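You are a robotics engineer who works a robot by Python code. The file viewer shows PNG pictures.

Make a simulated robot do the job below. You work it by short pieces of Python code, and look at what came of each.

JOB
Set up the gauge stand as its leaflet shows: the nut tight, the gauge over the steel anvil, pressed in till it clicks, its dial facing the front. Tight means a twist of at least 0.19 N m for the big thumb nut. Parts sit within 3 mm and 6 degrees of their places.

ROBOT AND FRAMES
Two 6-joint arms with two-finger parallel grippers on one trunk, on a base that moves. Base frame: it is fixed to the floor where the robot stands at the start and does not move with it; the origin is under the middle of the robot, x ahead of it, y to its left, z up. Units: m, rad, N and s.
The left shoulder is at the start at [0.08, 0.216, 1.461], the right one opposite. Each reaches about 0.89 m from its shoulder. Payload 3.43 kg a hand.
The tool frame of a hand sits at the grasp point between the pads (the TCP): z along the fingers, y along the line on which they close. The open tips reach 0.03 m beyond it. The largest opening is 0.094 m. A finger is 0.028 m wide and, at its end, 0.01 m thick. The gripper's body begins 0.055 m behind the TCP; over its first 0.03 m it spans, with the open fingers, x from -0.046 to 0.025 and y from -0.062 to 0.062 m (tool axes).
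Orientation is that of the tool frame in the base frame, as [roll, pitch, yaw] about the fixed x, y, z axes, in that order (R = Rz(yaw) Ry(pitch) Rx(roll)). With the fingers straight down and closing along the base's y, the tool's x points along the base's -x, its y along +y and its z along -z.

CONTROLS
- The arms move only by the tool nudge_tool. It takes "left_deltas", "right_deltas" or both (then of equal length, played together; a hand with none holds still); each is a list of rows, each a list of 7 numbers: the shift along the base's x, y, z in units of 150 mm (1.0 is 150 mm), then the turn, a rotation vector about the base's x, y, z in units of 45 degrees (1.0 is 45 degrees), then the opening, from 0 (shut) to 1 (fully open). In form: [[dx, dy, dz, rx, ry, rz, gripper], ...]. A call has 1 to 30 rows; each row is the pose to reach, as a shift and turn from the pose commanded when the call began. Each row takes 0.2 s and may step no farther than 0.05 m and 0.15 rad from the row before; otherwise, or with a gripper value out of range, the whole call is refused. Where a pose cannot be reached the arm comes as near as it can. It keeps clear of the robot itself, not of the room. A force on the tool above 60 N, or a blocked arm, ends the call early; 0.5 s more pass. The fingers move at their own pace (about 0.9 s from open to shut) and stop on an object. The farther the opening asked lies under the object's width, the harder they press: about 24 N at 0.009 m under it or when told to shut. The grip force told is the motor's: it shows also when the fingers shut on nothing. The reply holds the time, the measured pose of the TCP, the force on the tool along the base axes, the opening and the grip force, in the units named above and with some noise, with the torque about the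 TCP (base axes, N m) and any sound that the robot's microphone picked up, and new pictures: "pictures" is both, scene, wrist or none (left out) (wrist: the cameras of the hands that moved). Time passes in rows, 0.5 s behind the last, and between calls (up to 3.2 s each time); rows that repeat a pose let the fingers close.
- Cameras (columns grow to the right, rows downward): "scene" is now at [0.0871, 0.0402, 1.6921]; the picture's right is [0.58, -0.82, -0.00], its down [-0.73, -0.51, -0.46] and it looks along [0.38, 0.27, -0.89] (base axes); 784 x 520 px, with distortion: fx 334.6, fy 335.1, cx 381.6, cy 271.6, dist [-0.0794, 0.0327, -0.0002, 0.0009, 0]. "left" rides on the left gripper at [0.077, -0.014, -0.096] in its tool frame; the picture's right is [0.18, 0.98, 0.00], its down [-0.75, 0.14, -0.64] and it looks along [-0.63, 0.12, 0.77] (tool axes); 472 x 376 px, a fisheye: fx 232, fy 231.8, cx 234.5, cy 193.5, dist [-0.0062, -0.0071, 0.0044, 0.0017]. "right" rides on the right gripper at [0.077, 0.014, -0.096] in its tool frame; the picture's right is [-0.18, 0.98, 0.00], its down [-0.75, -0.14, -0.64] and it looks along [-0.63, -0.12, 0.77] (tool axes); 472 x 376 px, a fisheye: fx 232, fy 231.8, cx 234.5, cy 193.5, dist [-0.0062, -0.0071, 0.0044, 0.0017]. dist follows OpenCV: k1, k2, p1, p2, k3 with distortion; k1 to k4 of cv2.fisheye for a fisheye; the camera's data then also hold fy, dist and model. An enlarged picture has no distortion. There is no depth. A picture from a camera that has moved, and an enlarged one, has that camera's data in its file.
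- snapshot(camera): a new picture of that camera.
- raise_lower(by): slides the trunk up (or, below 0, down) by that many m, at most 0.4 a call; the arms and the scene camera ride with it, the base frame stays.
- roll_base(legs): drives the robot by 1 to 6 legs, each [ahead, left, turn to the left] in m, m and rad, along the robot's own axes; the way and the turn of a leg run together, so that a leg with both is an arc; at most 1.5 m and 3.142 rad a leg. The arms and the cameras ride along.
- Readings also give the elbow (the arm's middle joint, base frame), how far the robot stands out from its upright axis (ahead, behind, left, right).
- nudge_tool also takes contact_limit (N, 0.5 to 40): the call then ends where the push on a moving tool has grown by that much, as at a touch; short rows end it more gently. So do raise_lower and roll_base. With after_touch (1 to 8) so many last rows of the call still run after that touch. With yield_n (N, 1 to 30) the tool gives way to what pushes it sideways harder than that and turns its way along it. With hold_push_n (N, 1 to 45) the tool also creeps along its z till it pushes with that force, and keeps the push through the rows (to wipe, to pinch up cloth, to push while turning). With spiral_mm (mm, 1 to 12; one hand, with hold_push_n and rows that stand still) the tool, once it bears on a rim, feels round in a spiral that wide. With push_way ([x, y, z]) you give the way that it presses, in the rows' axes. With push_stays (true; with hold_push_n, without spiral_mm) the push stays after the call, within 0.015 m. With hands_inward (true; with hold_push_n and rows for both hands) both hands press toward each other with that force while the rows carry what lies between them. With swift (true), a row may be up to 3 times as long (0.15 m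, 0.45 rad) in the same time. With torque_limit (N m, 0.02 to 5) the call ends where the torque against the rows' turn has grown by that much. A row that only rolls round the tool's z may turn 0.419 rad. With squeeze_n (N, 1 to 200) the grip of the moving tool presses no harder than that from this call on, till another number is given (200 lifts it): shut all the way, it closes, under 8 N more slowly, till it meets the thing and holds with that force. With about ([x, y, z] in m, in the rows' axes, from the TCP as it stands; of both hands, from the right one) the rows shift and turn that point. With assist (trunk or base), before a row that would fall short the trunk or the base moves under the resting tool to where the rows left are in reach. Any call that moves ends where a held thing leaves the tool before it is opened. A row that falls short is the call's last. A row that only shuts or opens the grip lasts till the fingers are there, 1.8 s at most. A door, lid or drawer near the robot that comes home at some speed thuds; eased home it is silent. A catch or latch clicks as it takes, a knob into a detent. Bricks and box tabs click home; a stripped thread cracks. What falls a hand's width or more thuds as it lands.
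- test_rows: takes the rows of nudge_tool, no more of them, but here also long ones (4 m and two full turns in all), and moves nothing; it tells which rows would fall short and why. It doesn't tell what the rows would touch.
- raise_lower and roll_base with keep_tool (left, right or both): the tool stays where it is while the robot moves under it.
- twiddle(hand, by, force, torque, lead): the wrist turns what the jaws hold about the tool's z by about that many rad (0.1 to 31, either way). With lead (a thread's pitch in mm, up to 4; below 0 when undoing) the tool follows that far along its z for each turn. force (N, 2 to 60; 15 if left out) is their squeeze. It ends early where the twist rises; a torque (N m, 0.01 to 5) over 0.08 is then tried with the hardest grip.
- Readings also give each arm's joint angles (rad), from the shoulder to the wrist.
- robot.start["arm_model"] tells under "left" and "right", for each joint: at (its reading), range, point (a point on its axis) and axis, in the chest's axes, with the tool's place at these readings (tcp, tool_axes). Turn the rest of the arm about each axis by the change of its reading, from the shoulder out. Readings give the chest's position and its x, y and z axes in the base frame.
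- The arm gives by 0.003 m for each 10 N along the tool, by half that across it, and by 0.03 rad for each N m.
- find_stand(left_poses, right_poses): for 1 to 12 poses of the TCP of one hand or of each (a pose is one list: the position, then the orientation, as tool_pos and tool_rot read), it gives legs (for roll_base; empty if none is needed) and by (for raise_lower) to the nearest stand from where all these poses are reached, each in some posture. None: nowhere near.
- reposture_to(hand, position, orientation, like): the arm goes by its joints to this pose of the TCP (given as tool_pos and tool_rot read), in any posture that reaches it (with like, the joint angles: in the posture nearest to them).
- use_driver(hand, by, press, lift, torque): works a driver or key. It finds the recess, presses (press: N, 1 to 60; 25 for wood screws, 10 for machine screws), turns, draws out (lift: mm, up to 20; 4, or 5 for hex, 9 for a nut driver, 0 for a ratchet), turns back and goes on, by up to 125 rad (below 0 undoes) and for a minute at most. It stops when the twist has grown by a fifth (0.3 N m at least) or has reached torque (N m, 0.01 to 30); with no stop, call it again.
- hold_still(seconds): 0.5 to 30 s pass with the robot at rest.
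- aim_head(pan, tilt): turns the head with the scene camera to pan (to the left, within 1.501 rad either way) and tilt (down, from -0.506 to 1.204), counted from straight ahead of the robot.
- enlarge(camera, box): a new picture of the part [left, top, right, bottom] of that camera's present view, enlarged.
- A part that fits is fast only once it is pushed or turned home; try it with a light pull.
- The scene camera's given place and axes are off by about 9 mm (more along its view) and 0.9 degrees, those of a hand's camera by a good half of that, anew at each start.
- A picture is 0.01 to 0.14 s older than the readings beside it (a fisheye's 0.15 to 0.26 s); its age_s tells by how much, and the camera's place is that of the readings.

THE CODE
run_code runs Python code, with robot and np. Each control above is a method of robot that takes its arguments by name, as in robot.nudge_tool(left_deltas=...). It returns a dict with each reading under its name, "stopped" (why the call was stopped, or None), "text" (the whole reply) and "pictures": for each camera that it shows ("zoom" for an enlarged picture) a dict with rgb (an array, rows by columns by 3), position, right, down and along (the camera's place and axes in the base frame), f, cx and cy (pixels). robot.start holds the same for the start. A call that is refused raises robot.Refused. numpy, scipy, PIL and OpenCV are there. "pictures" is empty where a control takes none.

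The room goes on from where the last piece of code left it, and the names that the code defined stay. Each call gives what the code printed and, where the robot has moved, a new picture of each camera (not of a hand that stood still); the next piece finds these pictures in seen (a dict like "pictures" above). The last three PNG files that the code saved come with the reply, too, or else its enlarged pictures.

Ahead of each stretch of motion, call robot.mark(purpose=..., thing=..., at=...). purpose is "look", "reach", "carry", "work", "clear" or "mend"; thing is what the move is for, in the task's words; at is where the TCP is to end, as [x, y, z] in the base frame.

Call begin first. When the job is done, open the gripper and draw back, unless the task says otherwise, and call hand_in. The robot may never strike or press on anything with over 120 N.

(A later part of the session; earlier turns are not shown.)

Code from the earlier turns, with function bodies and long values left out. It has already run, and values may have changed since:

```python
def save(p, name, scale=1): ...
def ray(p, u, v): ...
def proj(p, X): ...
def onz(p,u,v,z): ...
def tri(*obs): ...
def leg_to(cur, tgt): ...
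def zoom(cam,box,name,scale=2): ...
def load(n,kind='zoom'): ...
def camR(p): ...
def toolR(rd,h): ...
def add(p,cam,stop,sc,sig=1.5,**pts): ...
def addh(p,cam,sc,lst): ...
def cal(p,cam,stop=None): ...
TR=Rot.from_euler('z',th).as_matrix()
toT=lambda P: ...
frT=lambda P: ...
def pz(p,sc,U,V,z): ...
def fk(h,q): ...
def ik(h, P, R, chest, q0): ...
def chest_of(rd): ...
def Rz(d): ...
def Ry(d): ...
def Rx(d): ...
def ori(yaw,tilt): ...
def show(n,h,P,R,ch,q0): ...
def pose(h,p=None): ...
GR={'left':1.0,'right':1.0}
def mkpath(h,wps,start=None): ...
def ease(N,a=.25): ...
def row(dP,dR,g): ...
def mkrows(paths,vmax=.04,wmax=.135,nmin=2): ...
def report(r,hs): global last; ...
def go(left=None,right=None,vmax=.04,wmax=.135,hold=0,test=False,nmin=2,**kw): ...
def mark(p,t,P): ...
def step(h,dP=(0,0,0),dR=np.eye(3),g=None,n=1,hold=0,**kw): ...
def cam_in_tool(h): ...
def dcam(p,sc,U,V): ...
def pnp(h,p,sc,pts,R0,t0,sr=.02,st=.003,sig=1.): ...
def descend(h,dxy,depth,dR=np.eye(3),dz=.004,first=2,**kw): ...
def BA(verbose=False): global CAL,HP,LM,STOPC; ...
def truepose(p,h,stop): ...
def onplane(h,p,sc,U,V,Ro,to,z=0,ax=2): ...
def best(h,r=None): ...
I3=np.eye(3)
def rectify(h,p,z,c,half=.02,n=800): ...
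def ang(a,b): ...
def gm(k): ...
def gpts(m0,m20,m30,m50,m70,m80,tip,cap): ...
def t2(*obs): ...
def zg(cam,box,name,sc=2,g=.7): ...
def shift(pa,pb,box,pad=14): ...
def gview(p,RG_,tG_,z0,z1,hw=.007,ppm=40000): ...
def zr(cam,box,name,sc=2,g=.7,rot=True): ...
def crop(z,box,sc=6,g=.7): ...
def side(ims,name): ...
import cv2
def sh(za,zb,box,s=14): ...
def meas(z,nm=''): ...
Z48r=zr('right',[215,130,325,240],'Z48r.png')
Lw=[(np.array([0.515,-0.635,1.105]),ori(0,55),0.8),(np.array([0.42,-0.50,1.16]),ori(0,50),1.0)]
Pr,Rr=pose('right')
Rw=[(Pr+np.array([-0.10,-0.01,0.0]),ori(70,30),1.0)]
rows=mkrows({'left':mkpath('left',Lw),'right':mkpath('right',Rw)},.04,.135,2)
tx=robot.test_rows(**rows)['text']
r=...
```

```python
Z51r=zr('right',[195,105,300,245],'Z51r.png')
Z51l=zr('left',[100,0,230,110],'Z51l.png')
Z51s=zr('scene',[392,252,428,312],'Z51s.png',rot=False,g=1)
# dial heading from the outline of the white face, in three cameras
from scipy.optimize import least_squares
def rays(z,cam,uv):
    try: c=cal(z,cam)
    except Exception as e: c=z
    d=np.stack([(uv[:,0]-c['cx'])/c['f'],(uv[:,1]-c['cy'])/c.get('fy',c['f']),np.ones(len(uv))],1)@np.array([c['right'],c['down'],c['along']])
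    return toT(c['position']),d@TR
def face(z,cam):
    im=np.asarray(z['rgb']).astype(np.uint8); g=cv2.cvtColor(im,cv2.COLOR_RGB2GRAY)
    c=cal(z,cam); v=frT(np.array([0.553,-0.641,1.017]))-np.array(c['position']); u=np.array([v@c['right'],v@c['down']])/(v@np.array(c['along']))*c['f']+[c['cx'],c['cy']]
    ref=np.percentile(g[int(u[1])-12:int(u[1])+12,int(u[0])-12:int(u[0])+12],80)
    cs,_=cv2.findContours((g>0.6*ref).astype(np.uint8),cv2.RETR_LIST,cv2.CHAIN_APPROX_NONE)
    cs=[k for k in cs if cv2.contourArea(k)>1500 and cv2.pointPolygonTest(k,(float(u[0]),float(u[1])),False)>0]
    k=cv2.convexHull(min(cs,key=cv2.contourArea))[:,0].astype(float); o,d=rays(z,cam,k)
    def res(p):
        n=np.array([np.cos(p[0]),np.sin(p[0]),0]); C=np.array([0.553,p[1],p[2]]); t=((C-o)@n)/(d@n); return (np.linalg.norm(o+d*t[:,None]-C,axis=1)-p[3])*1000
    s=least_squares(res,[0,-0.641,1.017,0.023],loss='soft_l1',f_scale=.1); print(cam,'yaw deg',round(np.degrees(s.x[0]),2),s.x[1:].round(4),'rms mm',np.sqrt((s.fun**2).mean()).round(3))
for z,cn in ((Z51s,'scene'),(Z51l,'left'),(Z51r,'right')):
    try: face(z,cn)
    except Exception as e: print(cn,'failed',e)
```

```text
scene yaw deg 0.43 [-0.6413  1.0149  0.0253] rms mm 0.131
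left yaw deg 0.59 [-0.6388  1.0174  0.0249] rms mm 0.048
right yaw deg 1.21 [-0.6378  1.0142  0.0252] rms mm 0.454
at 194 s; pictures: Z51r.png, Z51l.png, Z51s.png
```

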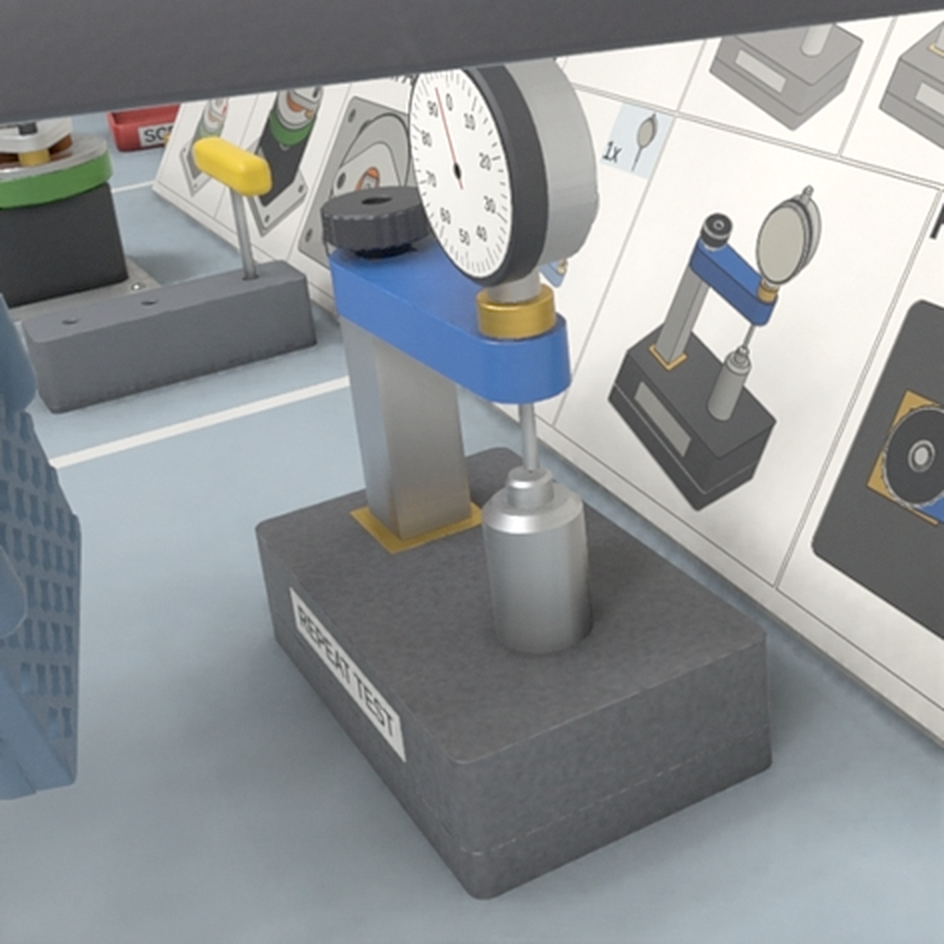

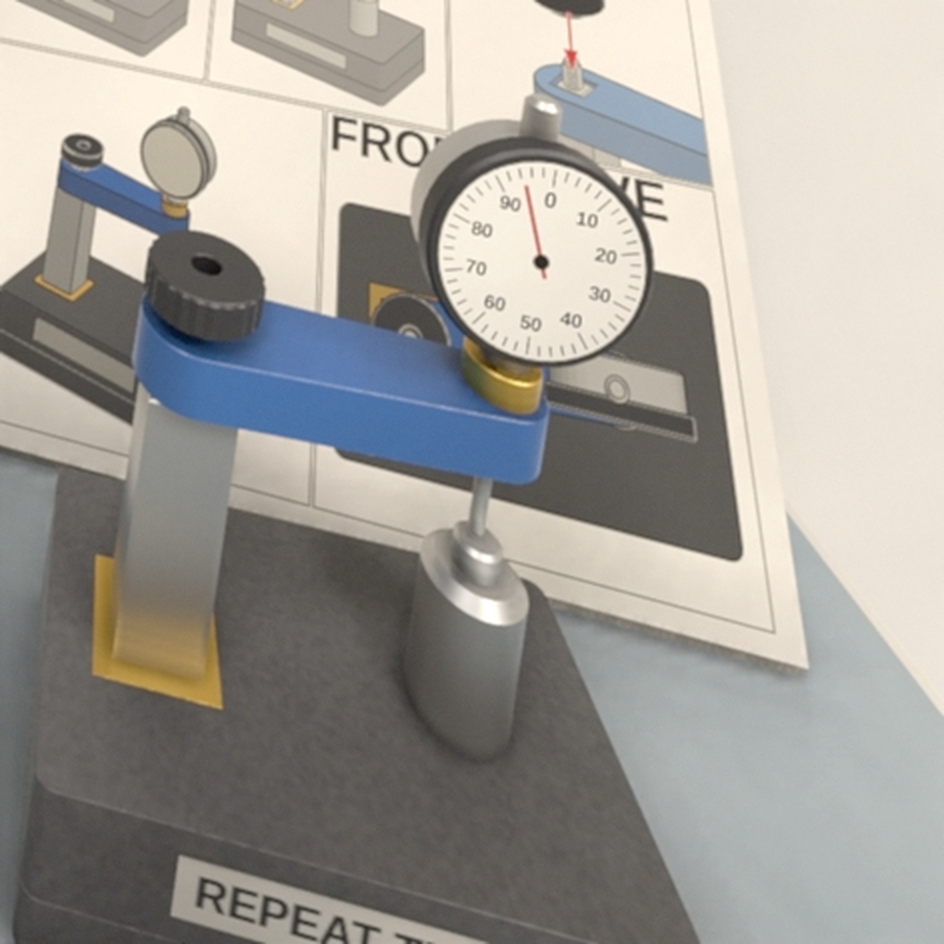

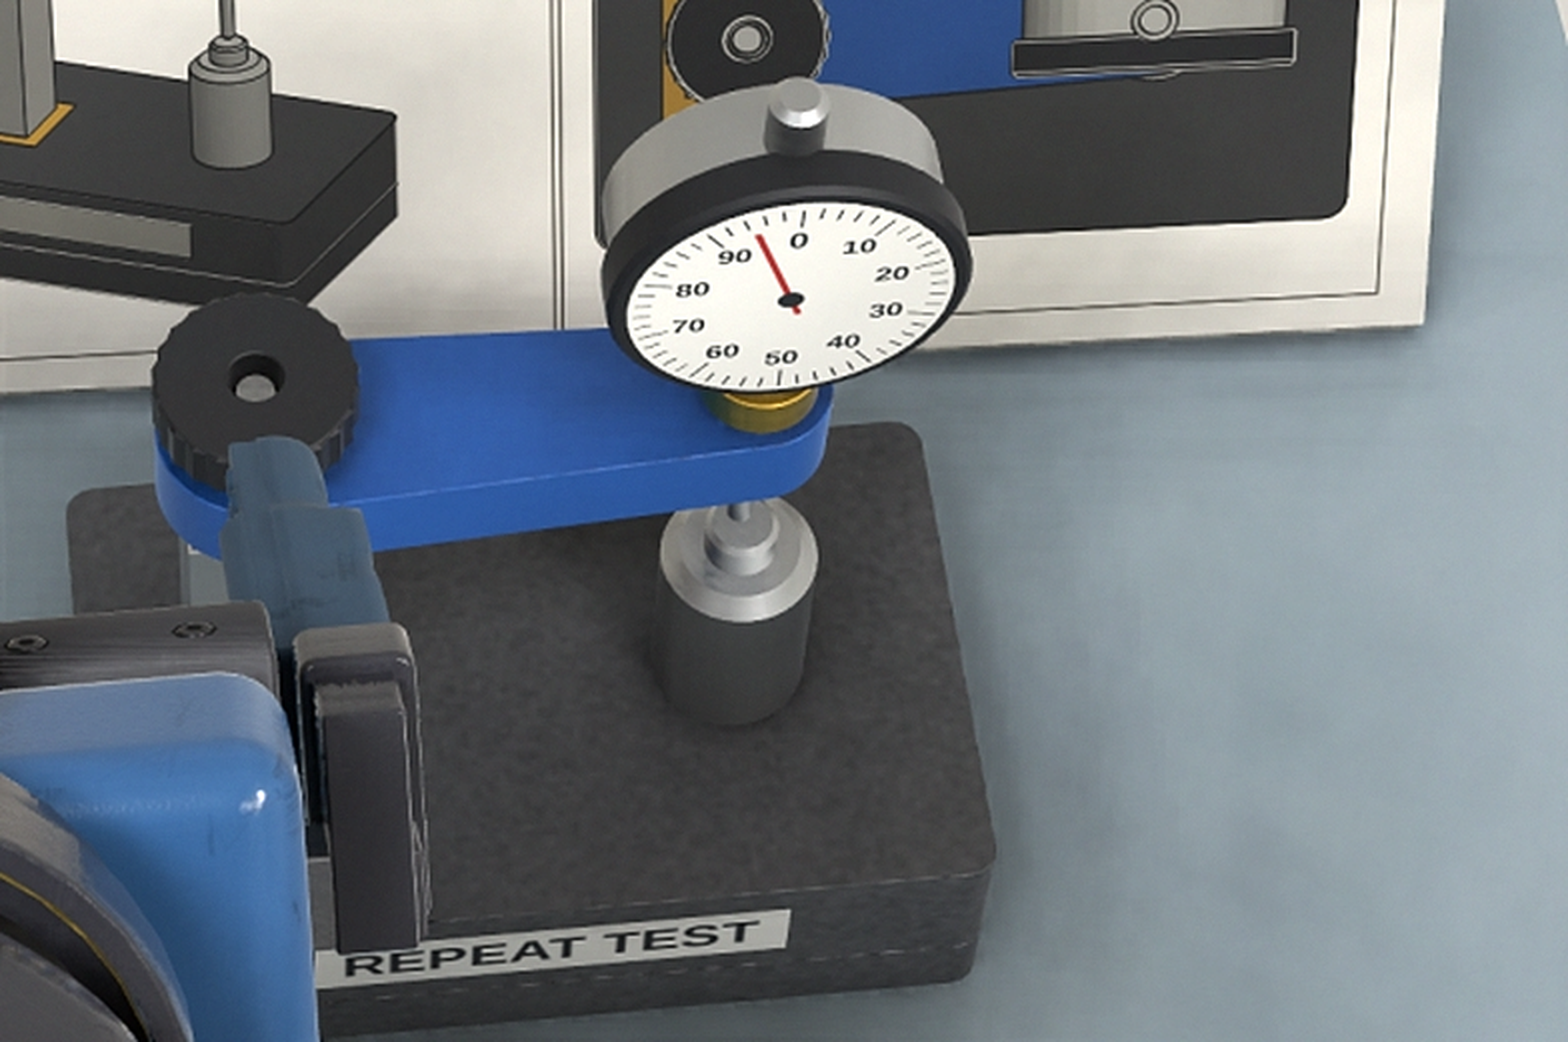

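Request:
hand_in()

```text
Handed in.
```

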